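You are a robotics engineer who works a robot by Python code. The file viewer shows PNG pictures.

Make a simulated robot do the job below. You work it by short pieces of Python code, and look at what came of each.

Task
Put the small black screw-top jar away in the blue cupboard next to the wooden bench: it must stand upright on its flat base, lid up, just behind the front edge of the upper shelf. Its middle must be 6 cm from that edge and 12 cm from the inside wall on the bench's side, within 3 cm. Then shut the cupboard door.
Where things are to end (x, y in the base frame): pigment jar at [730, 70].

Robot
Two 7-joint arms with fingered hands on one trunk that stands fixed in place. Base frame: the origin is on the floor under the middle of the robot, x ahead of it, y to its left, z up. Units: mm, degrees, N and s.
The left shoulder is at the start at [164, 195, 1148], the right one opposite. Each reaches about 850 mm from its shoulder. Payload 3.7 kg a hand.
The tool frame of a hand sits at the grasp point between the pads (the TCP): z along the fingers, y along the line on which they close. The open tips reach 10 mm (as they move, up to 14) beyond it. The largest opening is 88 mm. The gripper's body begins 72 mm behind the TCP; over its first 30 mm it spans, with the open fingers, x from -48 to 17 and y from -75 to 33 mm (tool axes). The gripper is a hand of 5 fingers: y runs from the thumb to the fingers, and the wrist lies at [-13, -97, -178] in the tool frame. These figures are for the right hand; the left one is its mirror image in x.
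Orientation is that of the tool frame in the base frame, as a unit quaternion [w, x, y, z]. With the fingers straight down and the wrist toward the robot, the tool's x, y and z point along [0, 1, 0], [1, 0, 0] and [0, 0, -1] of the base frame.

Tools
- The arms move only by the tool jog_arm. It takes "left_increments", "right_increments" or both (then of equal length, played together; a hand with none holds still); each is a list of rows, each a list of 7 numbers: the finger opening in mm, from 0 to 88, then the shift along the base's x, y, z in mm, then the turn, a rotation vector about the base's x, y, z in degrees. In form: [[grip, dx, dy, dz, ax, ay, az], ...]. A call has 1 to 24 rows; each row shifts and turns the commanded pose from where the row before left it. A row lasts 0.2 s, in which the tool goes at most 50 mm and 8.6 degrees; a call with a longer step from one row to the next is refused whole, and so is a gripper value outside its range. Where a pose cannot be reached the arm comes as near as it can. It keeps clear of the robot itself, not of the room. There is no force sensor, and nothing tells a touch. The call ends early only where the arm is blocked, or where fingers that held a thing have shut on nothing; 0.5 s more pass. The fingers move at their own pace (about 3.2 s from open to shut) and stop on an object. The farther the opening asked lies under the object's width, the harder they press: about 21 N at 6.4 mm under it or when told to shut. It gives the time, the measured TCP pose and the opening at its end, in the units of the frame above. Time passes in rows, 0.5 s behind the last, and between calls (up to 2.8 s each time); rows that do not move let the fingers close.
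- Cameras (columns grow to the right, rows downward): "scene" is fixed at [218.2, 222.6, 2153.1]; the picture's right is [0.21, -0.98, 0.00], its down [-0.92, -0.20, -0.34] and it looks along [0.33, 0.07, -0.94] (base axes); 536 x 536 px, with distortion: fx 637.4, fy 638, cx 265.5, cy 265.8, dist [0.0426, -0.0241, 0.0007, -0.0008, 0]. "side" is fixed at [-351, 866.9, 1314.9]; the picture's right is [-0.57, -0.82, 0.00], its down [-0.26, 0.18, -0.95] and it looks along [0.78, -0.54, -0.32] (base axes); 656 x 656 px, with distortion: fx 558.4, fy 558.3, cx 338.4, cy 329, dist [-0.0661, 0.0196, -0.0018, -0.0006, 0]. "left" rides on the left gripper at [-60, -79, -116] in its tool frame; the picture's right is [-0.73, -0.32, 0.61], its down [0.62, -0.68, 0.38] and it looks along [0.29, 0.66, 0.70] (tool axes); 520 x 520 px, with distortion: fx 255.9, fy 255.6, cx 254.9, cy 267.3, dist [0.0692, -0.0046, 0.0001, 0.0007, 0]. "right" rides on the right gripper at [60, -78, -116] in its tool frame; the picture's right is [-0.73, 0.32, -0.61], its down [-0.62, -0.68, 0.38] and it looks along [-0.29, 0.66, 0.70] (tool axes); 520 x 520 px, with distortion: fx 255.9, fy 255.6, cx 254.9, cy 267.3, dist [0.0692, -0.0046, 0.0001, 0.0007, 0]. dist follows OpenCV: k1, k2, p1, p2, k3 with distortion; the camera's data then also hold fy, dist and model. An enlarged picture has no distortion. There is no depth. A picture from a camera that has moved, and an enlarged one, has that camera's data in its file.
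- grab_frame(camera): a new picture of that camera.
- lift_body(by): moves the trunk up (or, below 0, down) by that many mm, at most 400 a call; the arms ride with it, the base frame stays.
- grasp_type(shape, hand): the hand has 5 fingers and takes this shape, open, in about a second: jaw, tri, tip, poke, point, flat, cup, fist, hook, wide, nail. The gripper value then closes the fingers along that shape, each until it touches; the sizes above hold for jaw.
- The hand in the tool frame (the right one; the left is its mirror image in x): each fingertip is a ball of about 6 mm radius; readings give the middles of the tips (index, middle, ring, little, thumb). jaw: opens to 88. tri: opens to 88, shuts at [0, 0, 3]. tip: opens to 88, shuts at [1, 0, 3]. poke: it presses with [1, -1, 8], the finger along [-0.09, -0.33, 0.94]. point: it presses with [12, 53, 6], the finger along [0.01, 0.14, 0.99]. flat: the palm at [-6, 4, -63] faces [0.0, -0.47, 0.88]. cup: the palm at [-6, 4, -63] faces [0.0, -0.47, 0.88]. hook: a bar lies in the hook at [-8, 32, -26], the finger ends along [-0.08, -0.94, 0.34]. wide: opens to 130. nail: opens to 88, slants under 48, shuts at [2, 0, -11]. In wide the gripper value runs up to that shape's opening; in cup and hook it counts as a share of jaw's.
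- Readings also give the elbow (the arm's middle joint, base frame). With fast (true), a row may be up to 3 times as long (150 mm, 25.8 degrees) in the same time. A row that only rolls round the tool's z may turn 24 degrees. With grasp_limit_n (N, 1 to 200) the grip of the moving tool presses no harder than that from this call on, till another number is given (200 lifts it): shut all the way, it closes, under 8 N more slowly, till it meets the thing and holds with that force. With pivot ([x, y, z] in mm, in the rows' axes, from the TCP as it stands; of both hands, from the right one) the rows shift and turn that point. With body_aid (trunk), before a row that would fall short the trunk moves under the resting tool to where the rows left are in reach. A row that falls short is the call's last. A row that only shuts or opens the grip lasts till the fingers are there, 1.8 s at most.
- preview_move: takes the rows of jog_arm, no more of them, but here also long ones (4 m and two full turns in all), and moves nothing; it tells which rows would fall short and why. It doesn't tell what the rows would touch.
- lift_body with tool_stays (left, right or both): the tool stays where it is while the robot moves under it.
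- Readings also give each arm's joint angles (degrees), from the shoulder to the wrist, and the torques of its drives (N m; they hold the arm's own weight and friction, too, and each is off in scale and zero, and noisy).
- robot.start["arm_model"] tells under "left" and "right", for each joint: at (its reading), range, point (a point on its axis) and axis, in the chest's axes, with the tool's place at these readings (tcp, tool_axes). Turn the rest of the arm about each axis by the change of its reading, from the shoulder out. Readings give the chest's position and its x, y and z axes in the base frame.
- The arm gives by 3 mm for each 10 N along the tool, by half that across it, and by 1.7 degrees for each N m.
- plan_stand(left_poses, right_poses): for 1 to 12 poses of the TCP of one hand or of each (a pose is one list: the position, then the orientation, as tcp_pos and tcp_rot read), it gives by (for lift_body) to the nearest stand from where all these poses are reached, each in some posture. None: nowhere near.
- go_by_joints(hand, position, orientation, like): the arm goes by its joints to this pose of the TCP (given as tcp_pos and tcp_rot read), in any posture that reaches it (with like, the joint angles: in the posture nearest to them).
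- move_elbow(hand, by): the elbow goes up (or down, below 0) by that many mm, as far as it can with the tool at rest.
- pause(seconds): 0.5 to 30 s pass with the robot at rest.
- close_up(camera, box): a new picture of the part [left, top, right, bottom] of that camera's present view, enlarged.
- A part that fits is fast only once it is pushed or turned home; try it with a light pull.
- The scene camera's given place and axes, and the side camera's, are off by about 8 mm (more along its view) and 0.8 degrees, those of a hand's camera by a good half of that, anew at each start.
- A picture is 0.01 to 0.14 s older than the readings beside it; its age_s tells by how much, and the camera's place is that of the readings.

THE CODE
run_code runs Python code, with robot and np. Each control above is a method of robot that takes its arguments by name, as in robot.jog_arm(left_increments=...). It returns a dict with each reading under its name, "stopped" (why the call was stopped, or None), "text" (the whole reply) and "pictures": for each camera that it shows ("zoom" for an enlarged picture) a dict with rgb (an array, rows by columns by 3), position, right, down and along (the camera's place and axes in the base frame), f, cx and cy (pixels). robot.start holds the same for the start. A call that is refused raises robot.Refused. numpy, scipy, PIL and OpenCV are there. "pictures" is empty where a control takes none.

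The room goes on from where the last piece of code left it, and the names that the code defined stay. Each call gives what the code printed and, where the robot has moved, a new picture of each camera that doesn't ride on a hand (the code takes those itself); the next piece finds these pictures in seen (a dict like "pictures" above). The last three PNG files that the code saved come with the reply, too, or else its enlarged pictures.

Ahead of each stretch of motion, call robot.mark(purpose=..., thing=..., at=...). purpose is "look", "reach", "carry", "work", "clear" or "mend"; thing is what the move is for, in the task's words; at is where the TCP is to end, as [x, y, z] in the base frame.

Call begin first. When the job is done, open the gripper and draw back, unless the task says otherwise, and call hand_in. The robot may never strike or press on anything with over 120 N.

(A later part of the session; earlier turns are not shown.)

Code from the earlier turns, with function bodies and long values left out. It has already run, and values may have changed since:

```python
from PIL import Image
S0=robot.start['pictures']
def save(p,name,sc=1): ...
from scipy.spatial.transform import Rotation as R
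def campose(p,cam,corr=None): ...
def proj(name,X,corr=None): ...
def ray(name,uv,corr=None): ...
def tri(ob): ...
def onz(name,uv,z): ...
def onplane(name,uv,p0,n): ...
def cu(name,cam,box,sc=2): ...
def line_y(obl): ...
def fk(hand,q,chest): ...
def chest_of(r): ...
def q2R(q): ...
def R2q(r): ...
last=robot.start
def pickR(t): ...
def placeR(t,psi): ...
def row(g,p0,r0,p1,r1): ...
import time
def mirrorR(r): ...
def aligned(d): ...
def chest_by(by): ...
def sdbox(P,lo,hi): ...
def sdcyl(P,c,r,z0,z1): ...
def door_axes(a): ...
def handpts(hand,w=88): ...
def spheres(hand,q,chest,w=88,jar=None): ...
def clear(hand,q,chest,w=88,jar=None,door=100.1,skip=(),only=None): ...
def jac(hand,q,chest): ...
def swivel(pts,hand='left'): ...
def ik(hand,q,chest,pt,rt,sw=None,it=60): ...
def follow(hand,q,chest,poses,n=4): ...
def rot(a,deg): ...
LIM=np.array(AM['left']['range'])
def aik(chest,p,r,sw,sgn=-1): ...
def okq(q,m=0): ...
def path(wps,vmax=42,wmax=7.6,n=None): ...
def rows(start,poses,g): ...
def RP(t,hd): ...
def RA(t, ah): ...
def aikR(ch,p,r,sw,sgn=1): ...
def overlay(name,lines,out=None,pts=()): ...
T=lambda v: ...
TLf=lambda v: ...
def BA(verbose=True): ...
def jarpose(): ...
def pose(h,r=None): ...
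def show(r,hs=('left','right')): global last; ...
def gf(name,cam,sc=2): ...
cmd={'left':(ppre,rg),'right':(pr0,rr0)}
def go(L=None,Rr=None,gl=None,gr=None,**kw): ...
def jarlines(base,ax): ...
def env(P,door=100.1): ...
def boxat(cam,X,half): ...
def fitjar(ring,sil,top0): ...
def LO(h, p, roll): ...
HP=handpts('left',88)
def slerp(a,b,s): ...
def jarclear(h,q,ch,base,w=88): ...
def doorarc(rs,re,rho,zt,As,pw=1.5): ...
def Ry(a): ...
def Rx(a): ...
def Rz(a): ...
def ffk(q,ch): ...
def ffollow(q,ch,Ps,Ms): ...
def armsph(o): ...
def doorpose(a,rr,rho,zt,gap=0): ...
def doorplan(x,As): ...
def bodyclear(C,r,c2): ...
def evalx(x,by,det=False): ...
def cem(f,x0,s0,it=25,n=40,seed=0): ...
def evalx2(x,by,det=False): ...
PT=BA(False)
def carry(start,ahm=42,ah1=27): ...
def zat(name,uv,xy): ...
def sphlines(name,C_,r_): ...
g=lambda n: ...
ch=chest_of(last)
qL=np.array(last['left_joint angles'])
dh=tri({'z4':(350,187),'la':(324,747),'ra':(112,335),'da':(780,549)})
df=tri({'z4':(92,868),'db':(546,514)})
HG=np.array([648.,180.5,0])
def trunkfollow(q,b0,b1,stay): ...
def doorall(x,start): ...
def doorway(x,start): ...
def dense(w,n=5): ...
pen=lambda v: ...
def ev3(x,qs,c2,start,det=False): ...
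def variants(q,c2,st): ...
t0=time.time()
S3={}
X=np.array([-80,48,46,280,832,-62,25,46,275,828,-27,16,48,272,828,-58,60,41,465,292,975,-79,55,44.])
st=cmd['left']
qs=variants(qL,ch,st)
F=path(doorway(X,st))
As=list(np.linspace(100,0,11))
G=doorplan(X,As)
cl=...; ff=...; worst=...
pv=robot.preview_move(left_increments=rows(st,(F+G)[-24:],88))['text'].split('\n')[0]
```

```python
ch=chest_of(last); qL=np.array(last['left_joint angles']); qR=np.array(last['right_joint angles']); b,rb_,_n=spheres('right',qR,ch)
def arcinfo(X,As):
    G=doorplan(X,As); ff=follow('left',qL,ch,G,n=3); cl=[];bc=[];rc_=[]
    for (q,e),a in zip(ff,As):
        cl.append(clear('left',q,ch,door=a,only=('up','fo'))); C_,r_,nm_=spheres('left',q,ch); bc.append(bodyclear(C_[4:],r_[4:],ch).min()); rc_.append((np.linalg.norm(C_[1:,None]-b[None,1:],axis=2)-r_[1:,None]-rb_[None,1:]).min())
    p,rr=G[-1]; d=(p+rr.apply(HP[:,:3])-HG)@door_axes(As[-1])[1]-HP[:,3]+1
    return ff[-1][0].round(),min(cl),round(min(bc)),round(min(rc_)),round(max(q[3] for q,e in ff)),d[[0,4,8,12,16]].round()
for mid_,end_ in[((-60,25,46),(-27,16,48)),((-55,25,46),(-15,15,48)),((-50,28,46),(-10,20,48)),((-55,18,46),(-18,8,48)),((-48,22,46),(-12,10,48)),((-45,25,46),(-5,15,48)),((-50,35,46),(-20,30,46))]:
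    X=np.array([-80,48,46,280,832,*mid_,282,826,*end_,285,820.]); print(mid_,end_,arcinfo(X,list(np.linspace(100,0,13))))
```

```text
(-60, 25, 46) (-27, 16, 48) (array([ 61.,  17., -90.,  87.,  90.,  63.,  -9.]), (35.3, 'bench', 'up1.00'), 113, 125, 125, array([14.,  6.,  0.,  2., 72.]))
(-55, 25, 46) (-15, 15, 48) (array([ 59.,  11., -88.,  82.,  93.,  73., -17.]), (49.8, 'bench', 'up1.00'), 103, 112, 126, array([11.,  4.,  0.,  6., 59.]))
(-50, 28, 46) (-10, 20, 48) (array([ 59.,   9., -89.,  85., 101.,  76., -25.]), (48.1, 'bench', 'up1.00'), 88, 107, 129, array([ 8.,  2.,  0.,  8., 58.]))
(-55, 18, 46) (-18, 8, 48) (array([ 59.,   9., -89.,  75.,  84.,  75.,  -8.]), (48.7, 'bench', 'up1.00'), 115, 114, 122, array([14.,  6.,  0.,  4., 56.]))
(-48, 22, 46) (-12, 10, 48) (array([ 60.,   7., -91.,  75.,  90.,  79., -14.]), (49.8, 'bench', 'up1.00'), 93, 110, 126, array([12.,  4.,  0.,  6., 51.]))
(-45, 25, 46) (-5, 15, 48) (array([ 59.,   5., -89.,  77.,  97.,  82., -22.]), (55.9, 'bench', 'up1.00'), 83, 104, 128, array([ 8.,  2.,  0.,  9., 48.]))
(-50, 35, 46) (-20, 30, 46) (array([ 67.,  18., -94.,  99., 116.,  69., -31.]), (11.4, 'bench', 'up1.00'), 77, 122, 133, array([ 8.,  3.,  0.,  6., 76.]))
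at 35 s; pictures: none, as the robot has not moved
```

```python
X=np.array([-80,48,46,280,832,-55,25,46,282,826,-15,15,48,285,820.])
steps=np.array([3,4.5,6]+[7]*10+[6,4.5,3,2]); As=list(100-np.cumsum(steps)); print(As[-1])
g0=doorplan(X,[100])[0]; G=[(g0[0]+door_axes(100)[1]*11,g0[1]),g0]+doorplan(X,As)
rw=np.array(rows(cmd['left'],G,88)); print(len(rw),np.linalg.norm(rw[:,1:4],axis=1).max(),np.linalg.norm(rw[:,4:],axis=1).max())
pv=robot.preview_move(left_increments=rw.tolist())['text']; print(pv)
if 'every row' in pv:
    robot.mark(purpose='work',thing='cupboard door',at=[float(v) for v in G[-1][0]])
    r=go(L=G,gl=88); pl,rl=pose('left'); print(pl+rl.apply(r['left_fingertips']),r['left_joint torques'])
    cu('s21','scene',[440,280,536,376]); cu('r21','right',[100,0,380,280]); cu('l21','left',[0,0,520,520])
```

```text
1.0
19 39.09584587433884 5.931500999461155
every row is in reach
left fingertips at the last pose, as now bent (base frame): [[626.0, -112.0, 828.0], [634.0, -103.0, 820.0], [638.0, -93.0, 811.0], [629.0, -78.0, 800.0], [577.0, -154.0, 755.0]]
stopped None t 38.9 chest [173.0, 0.6, 1126.0]
left [601.9, -130.1, 790.3] [0.677, 0.514, 0.526, 0.021] w 86.9 q [55.0, 11.6, -83.7, 83.5, 88.7, 68.3, -17.3] elbow [341.7, 232.6, 819.3] sw -45
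  err [ 0.4   0.84 -0.23] [ 0.13  0.35 -0.07]
[[ 626.1  -113.26  827.02]
 [ 634.27 -102.91  819.98]
 [ 637.42  -93.93  810.88]
 [ 629.71  -78.55  799.62]
 [ 576.98 -154.09  754.74]] [9.99, -2.84, 4.95, 6.07, -0.44, 0.28, -0.03]
at 39 s; pictures: scene, side, s21.png, r21.png, l21.png
```

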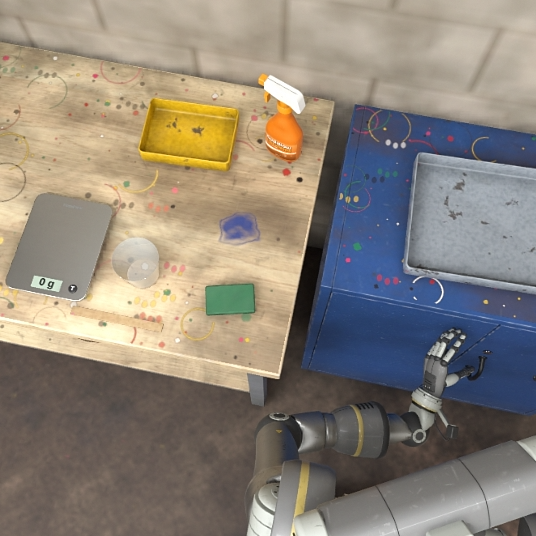

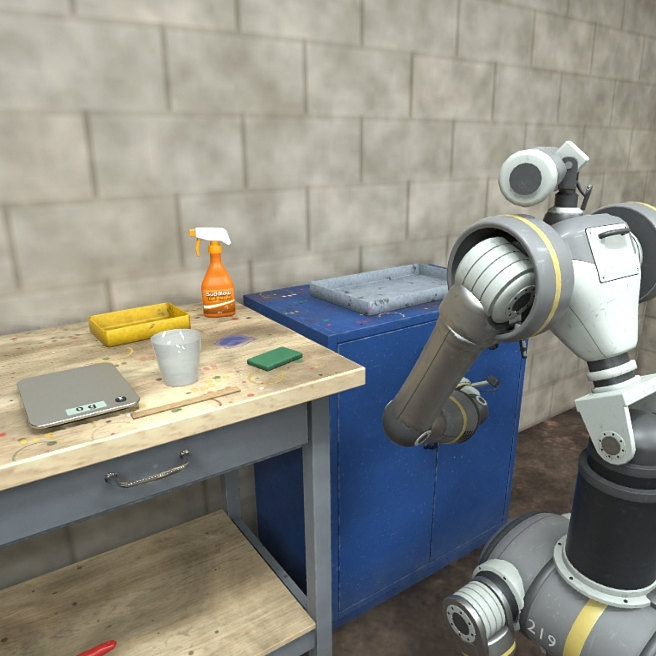

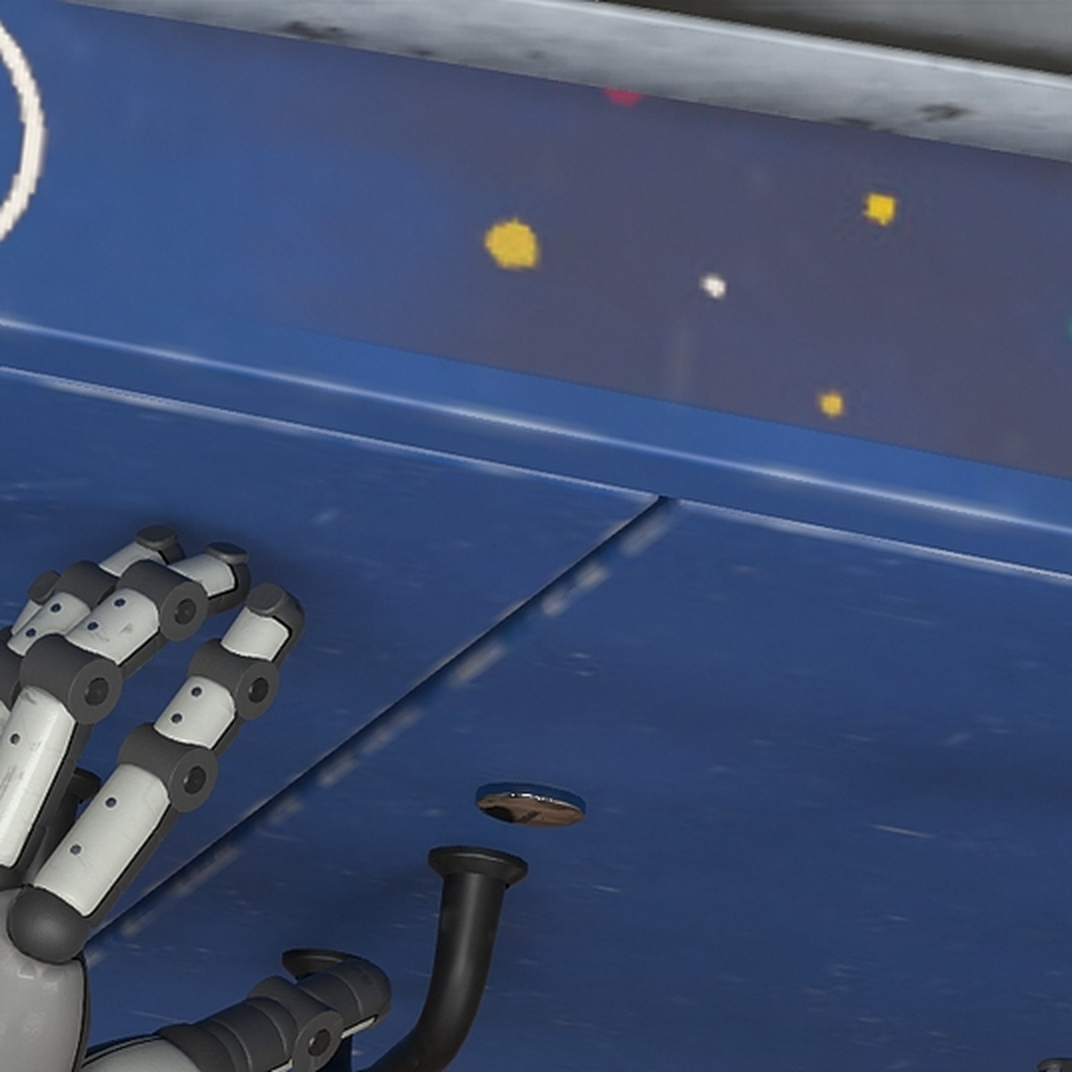

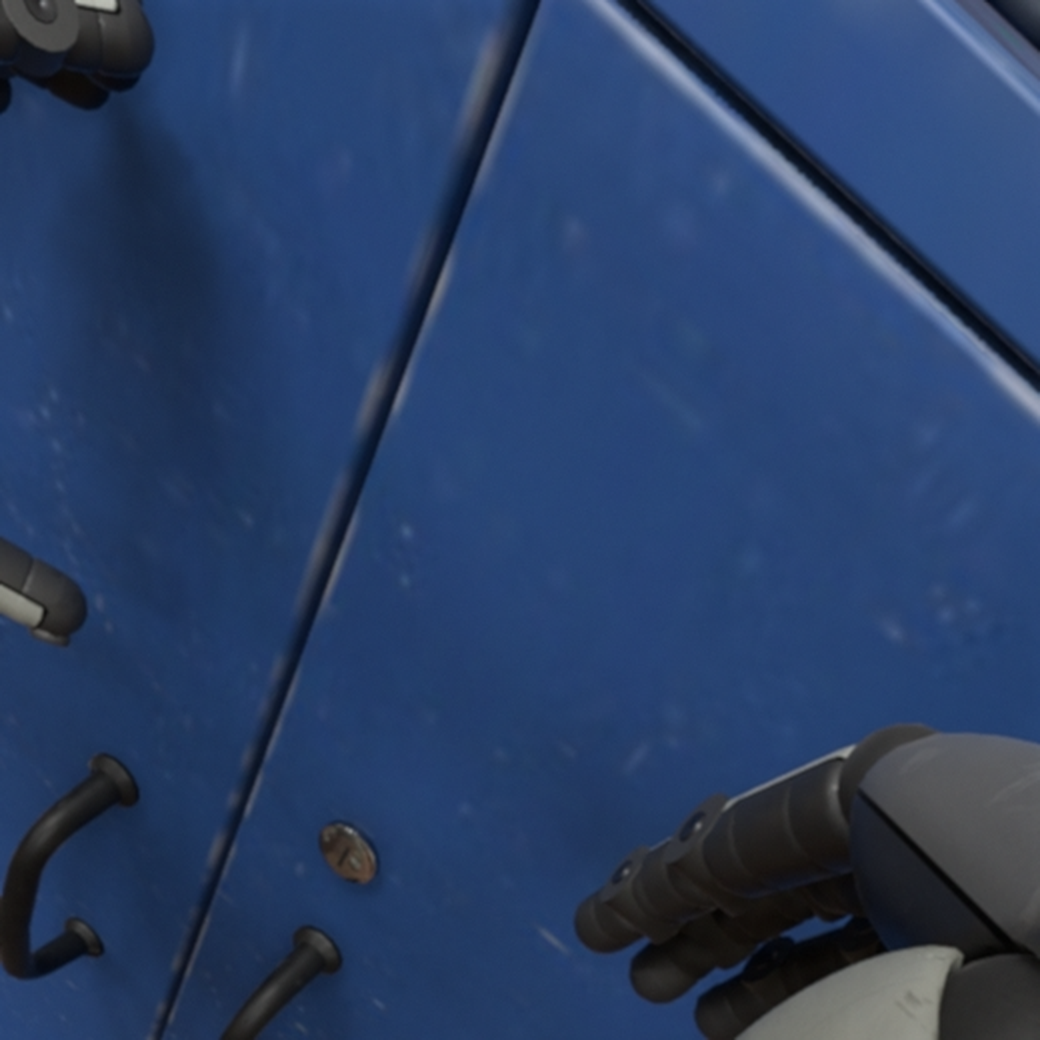

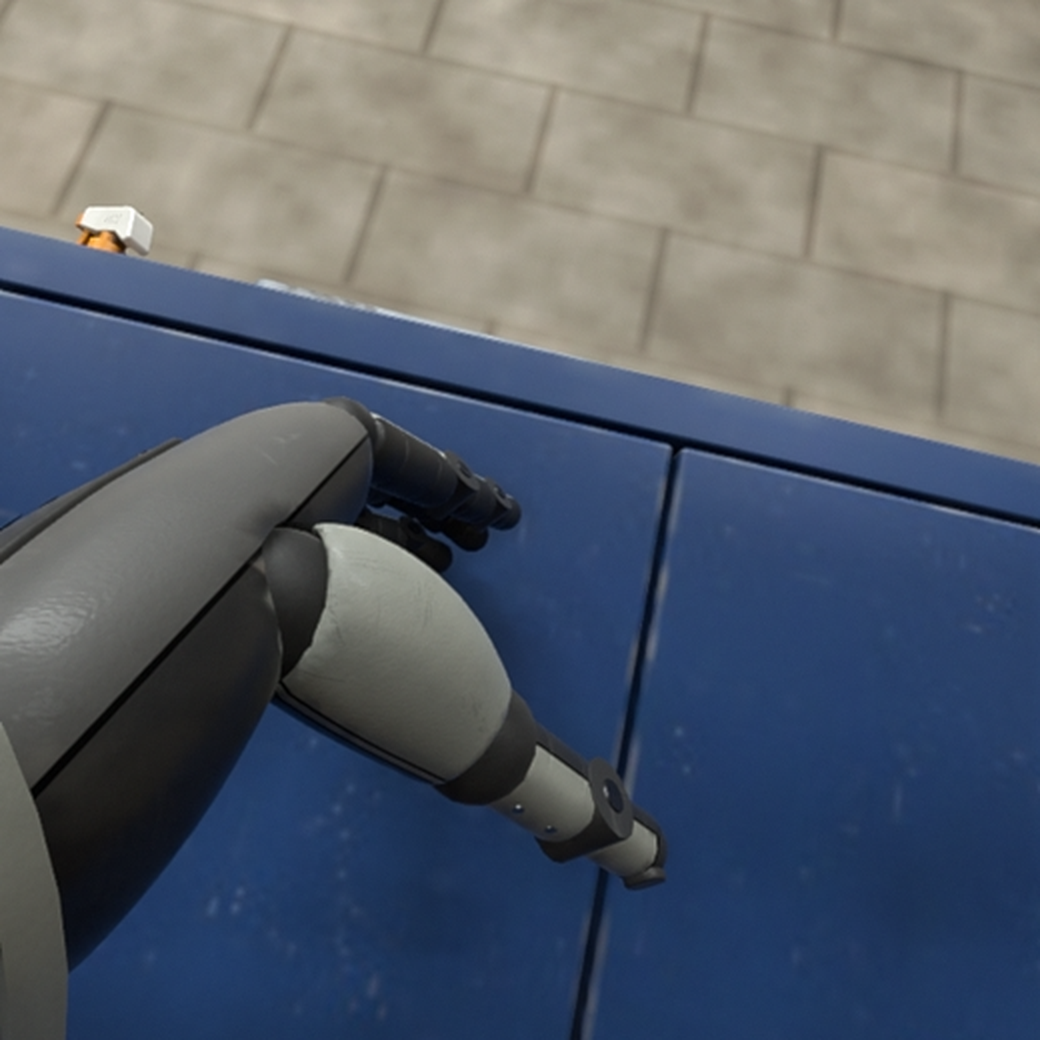

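```python
ch=chest_of(last); qL=np.array(last['left_joint angles']); s=cmd['left']
Bk=path([s,(s[0]+[-75,40,5],s[1])],vmax=30); ff=follow('left',qL,ch,Bk); C_,r_,nm_=spheres('left',ff[-1][0],ch)
cl=min(clear('left',q,ch,door=0,only=('up','fo')) for q,e in ff); print(ff[-1][0],cl,bodyclear(C_[4:],r_[4:],ch).min())
pv=robot.preview_move(left_increments=rows(s,Bk,88))['text'].split('\n')[0]; print(pv)
if 'every row' in pv and cl[0]>30:
    robot.mark(purpose='clear',thing='cupboard door',at=[float(v) for v in Bk[-1][0]])
    r=go(L=Bk,gl=88)
    cu('s22','scene',[440,280,536,376]); cu('r22','right',[0,0,520,520])
    now=robot.grab_frame(camera='scene')['pictures']['scene']['rgb']
    Image.fromarray(np.hstack([np.asarray(S0['scene']['rgb']),np.asarray(now)]).astype(np.uint8)).resize((1608,804),Image.LANCZOS).save('cmp2.png')
```

```text
[ 48.59  20.32 -86.92  97.86  84.74  73.16 -22.84] (71.0, 'bench', 'up1.00') 130.48311456123312
every row is in reach
stopped None t 40.4 chest [173.0, 0.6, 1125.9]
left [526.8, -90.1, 796.3] [0.677, 0.514, 0.526, 0.02] w 86.9 q [49.4, 20.8, -87.7, 98.4, 85.8, 73.5, -23.1] elbow [306.5, 287.1, 814.9] sw -48
  err [0.3  0.84 0.77] [ 0.06  0.41 -0.14]
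at 40 s; pictures: scene, side, s22.png, r22.png, cmp2.png
```

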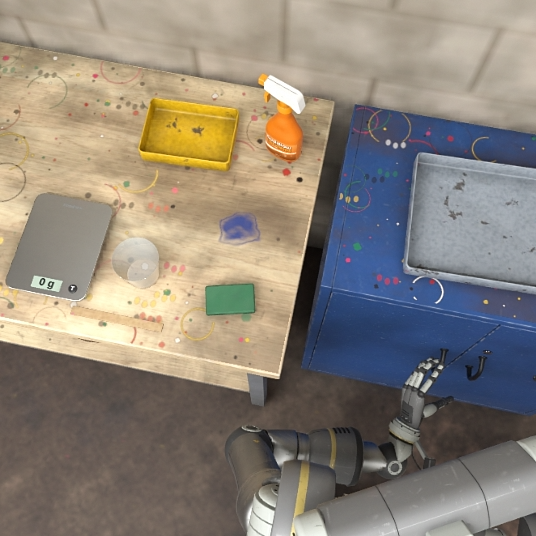

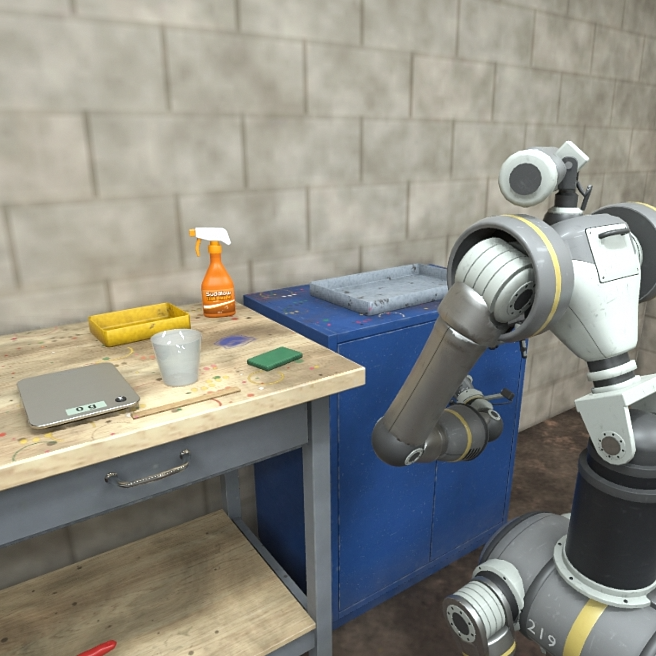

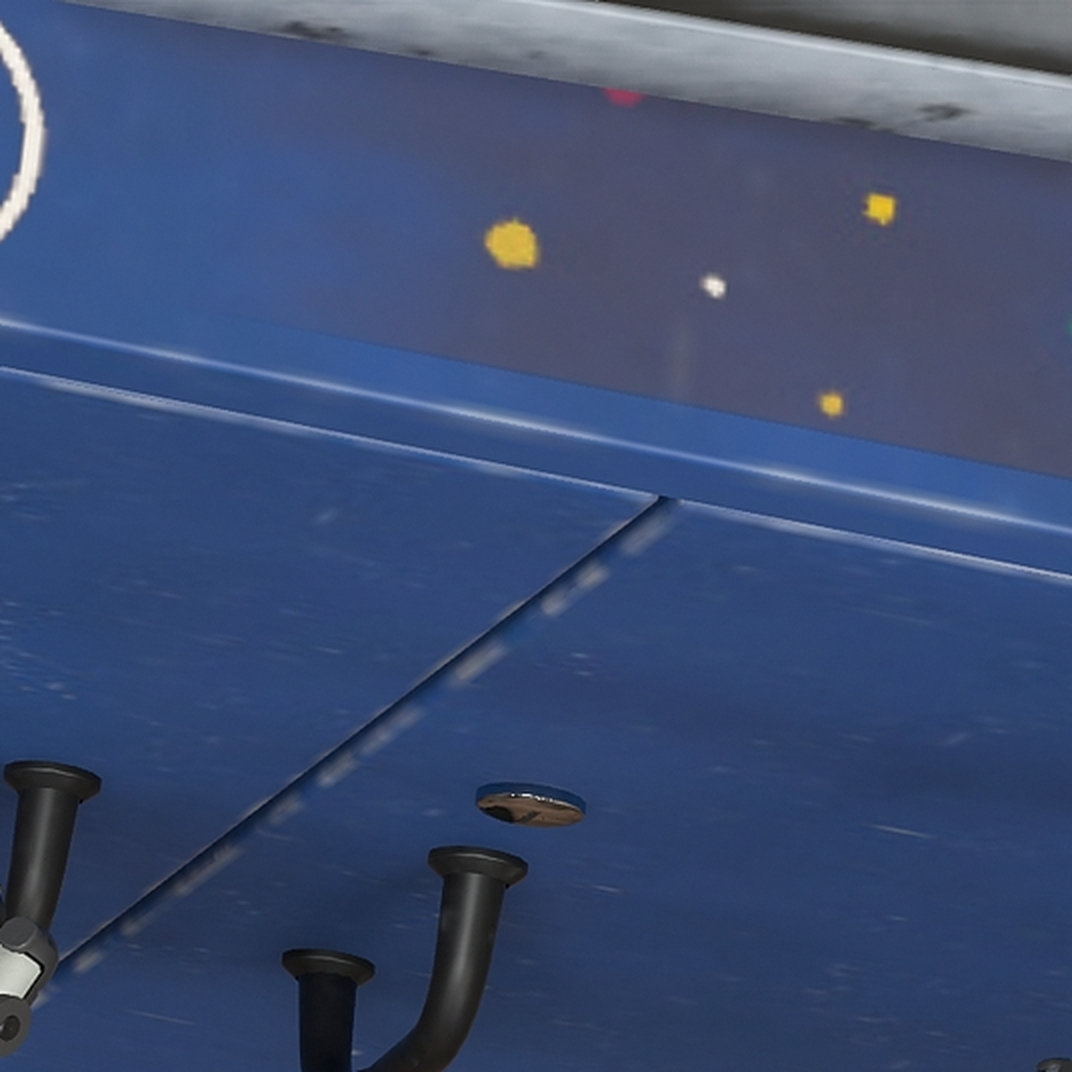

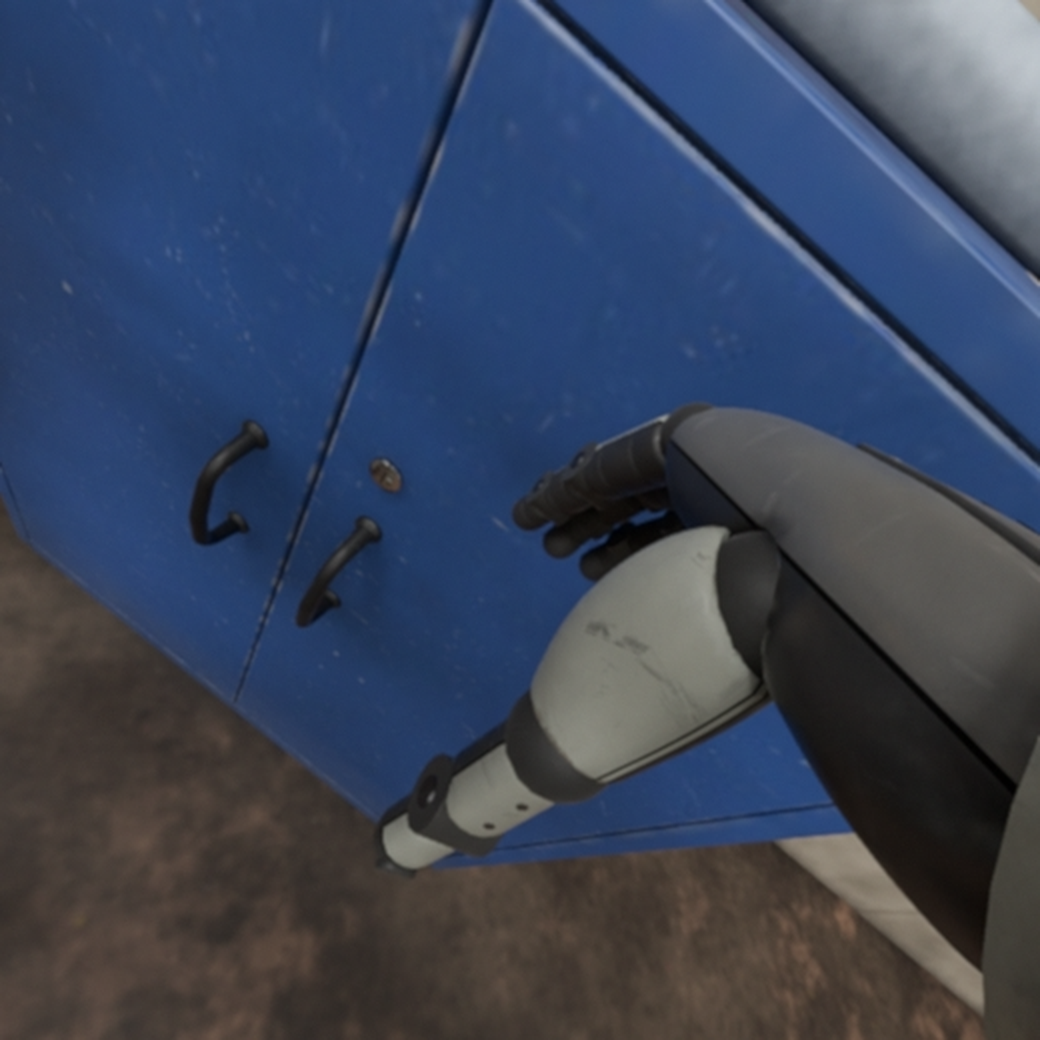

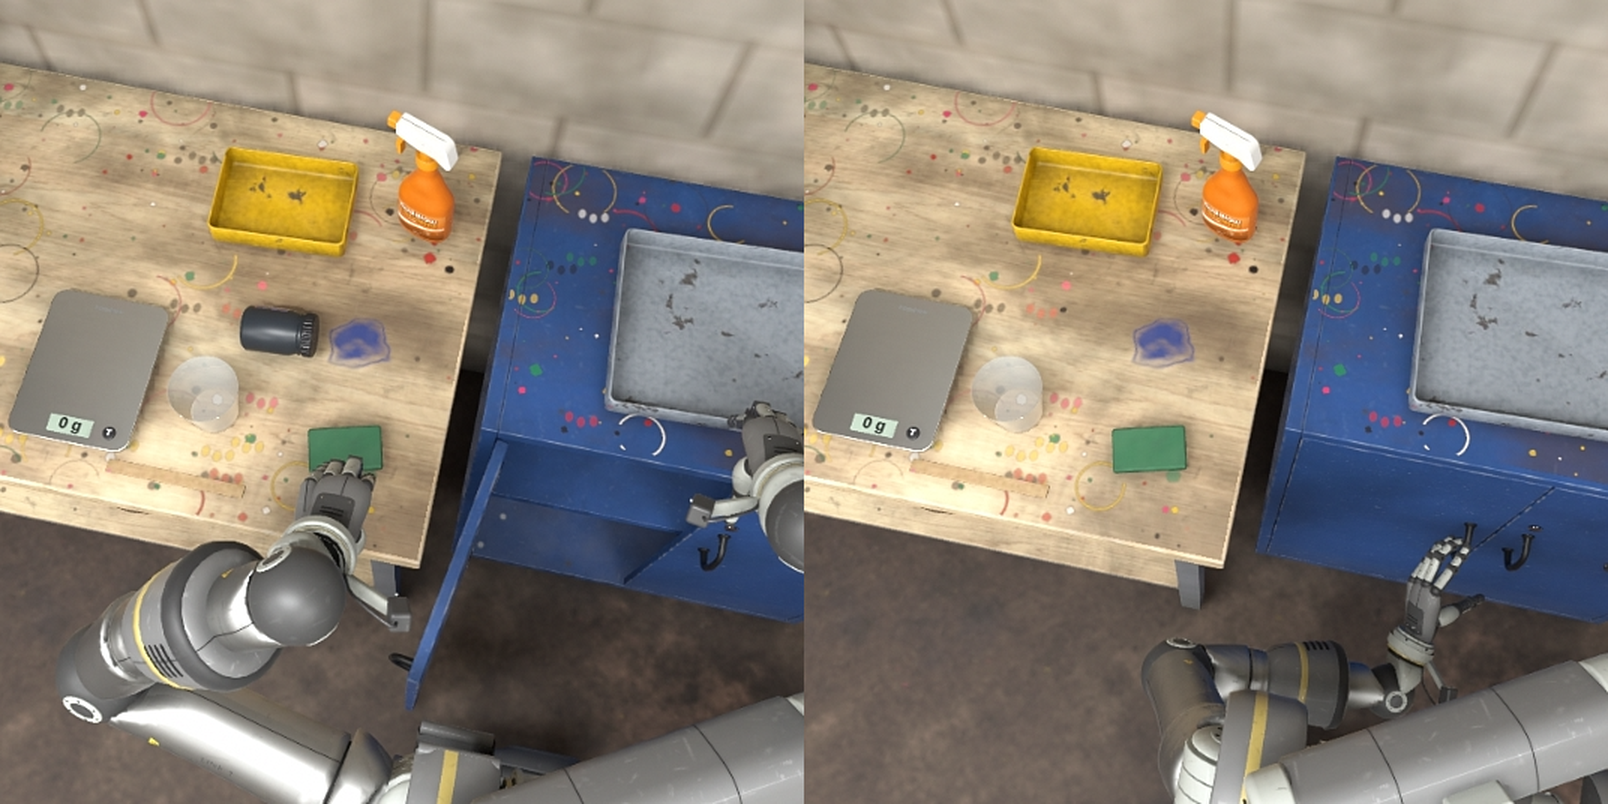

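Request:
hand_in()

```text
Handed in.
```

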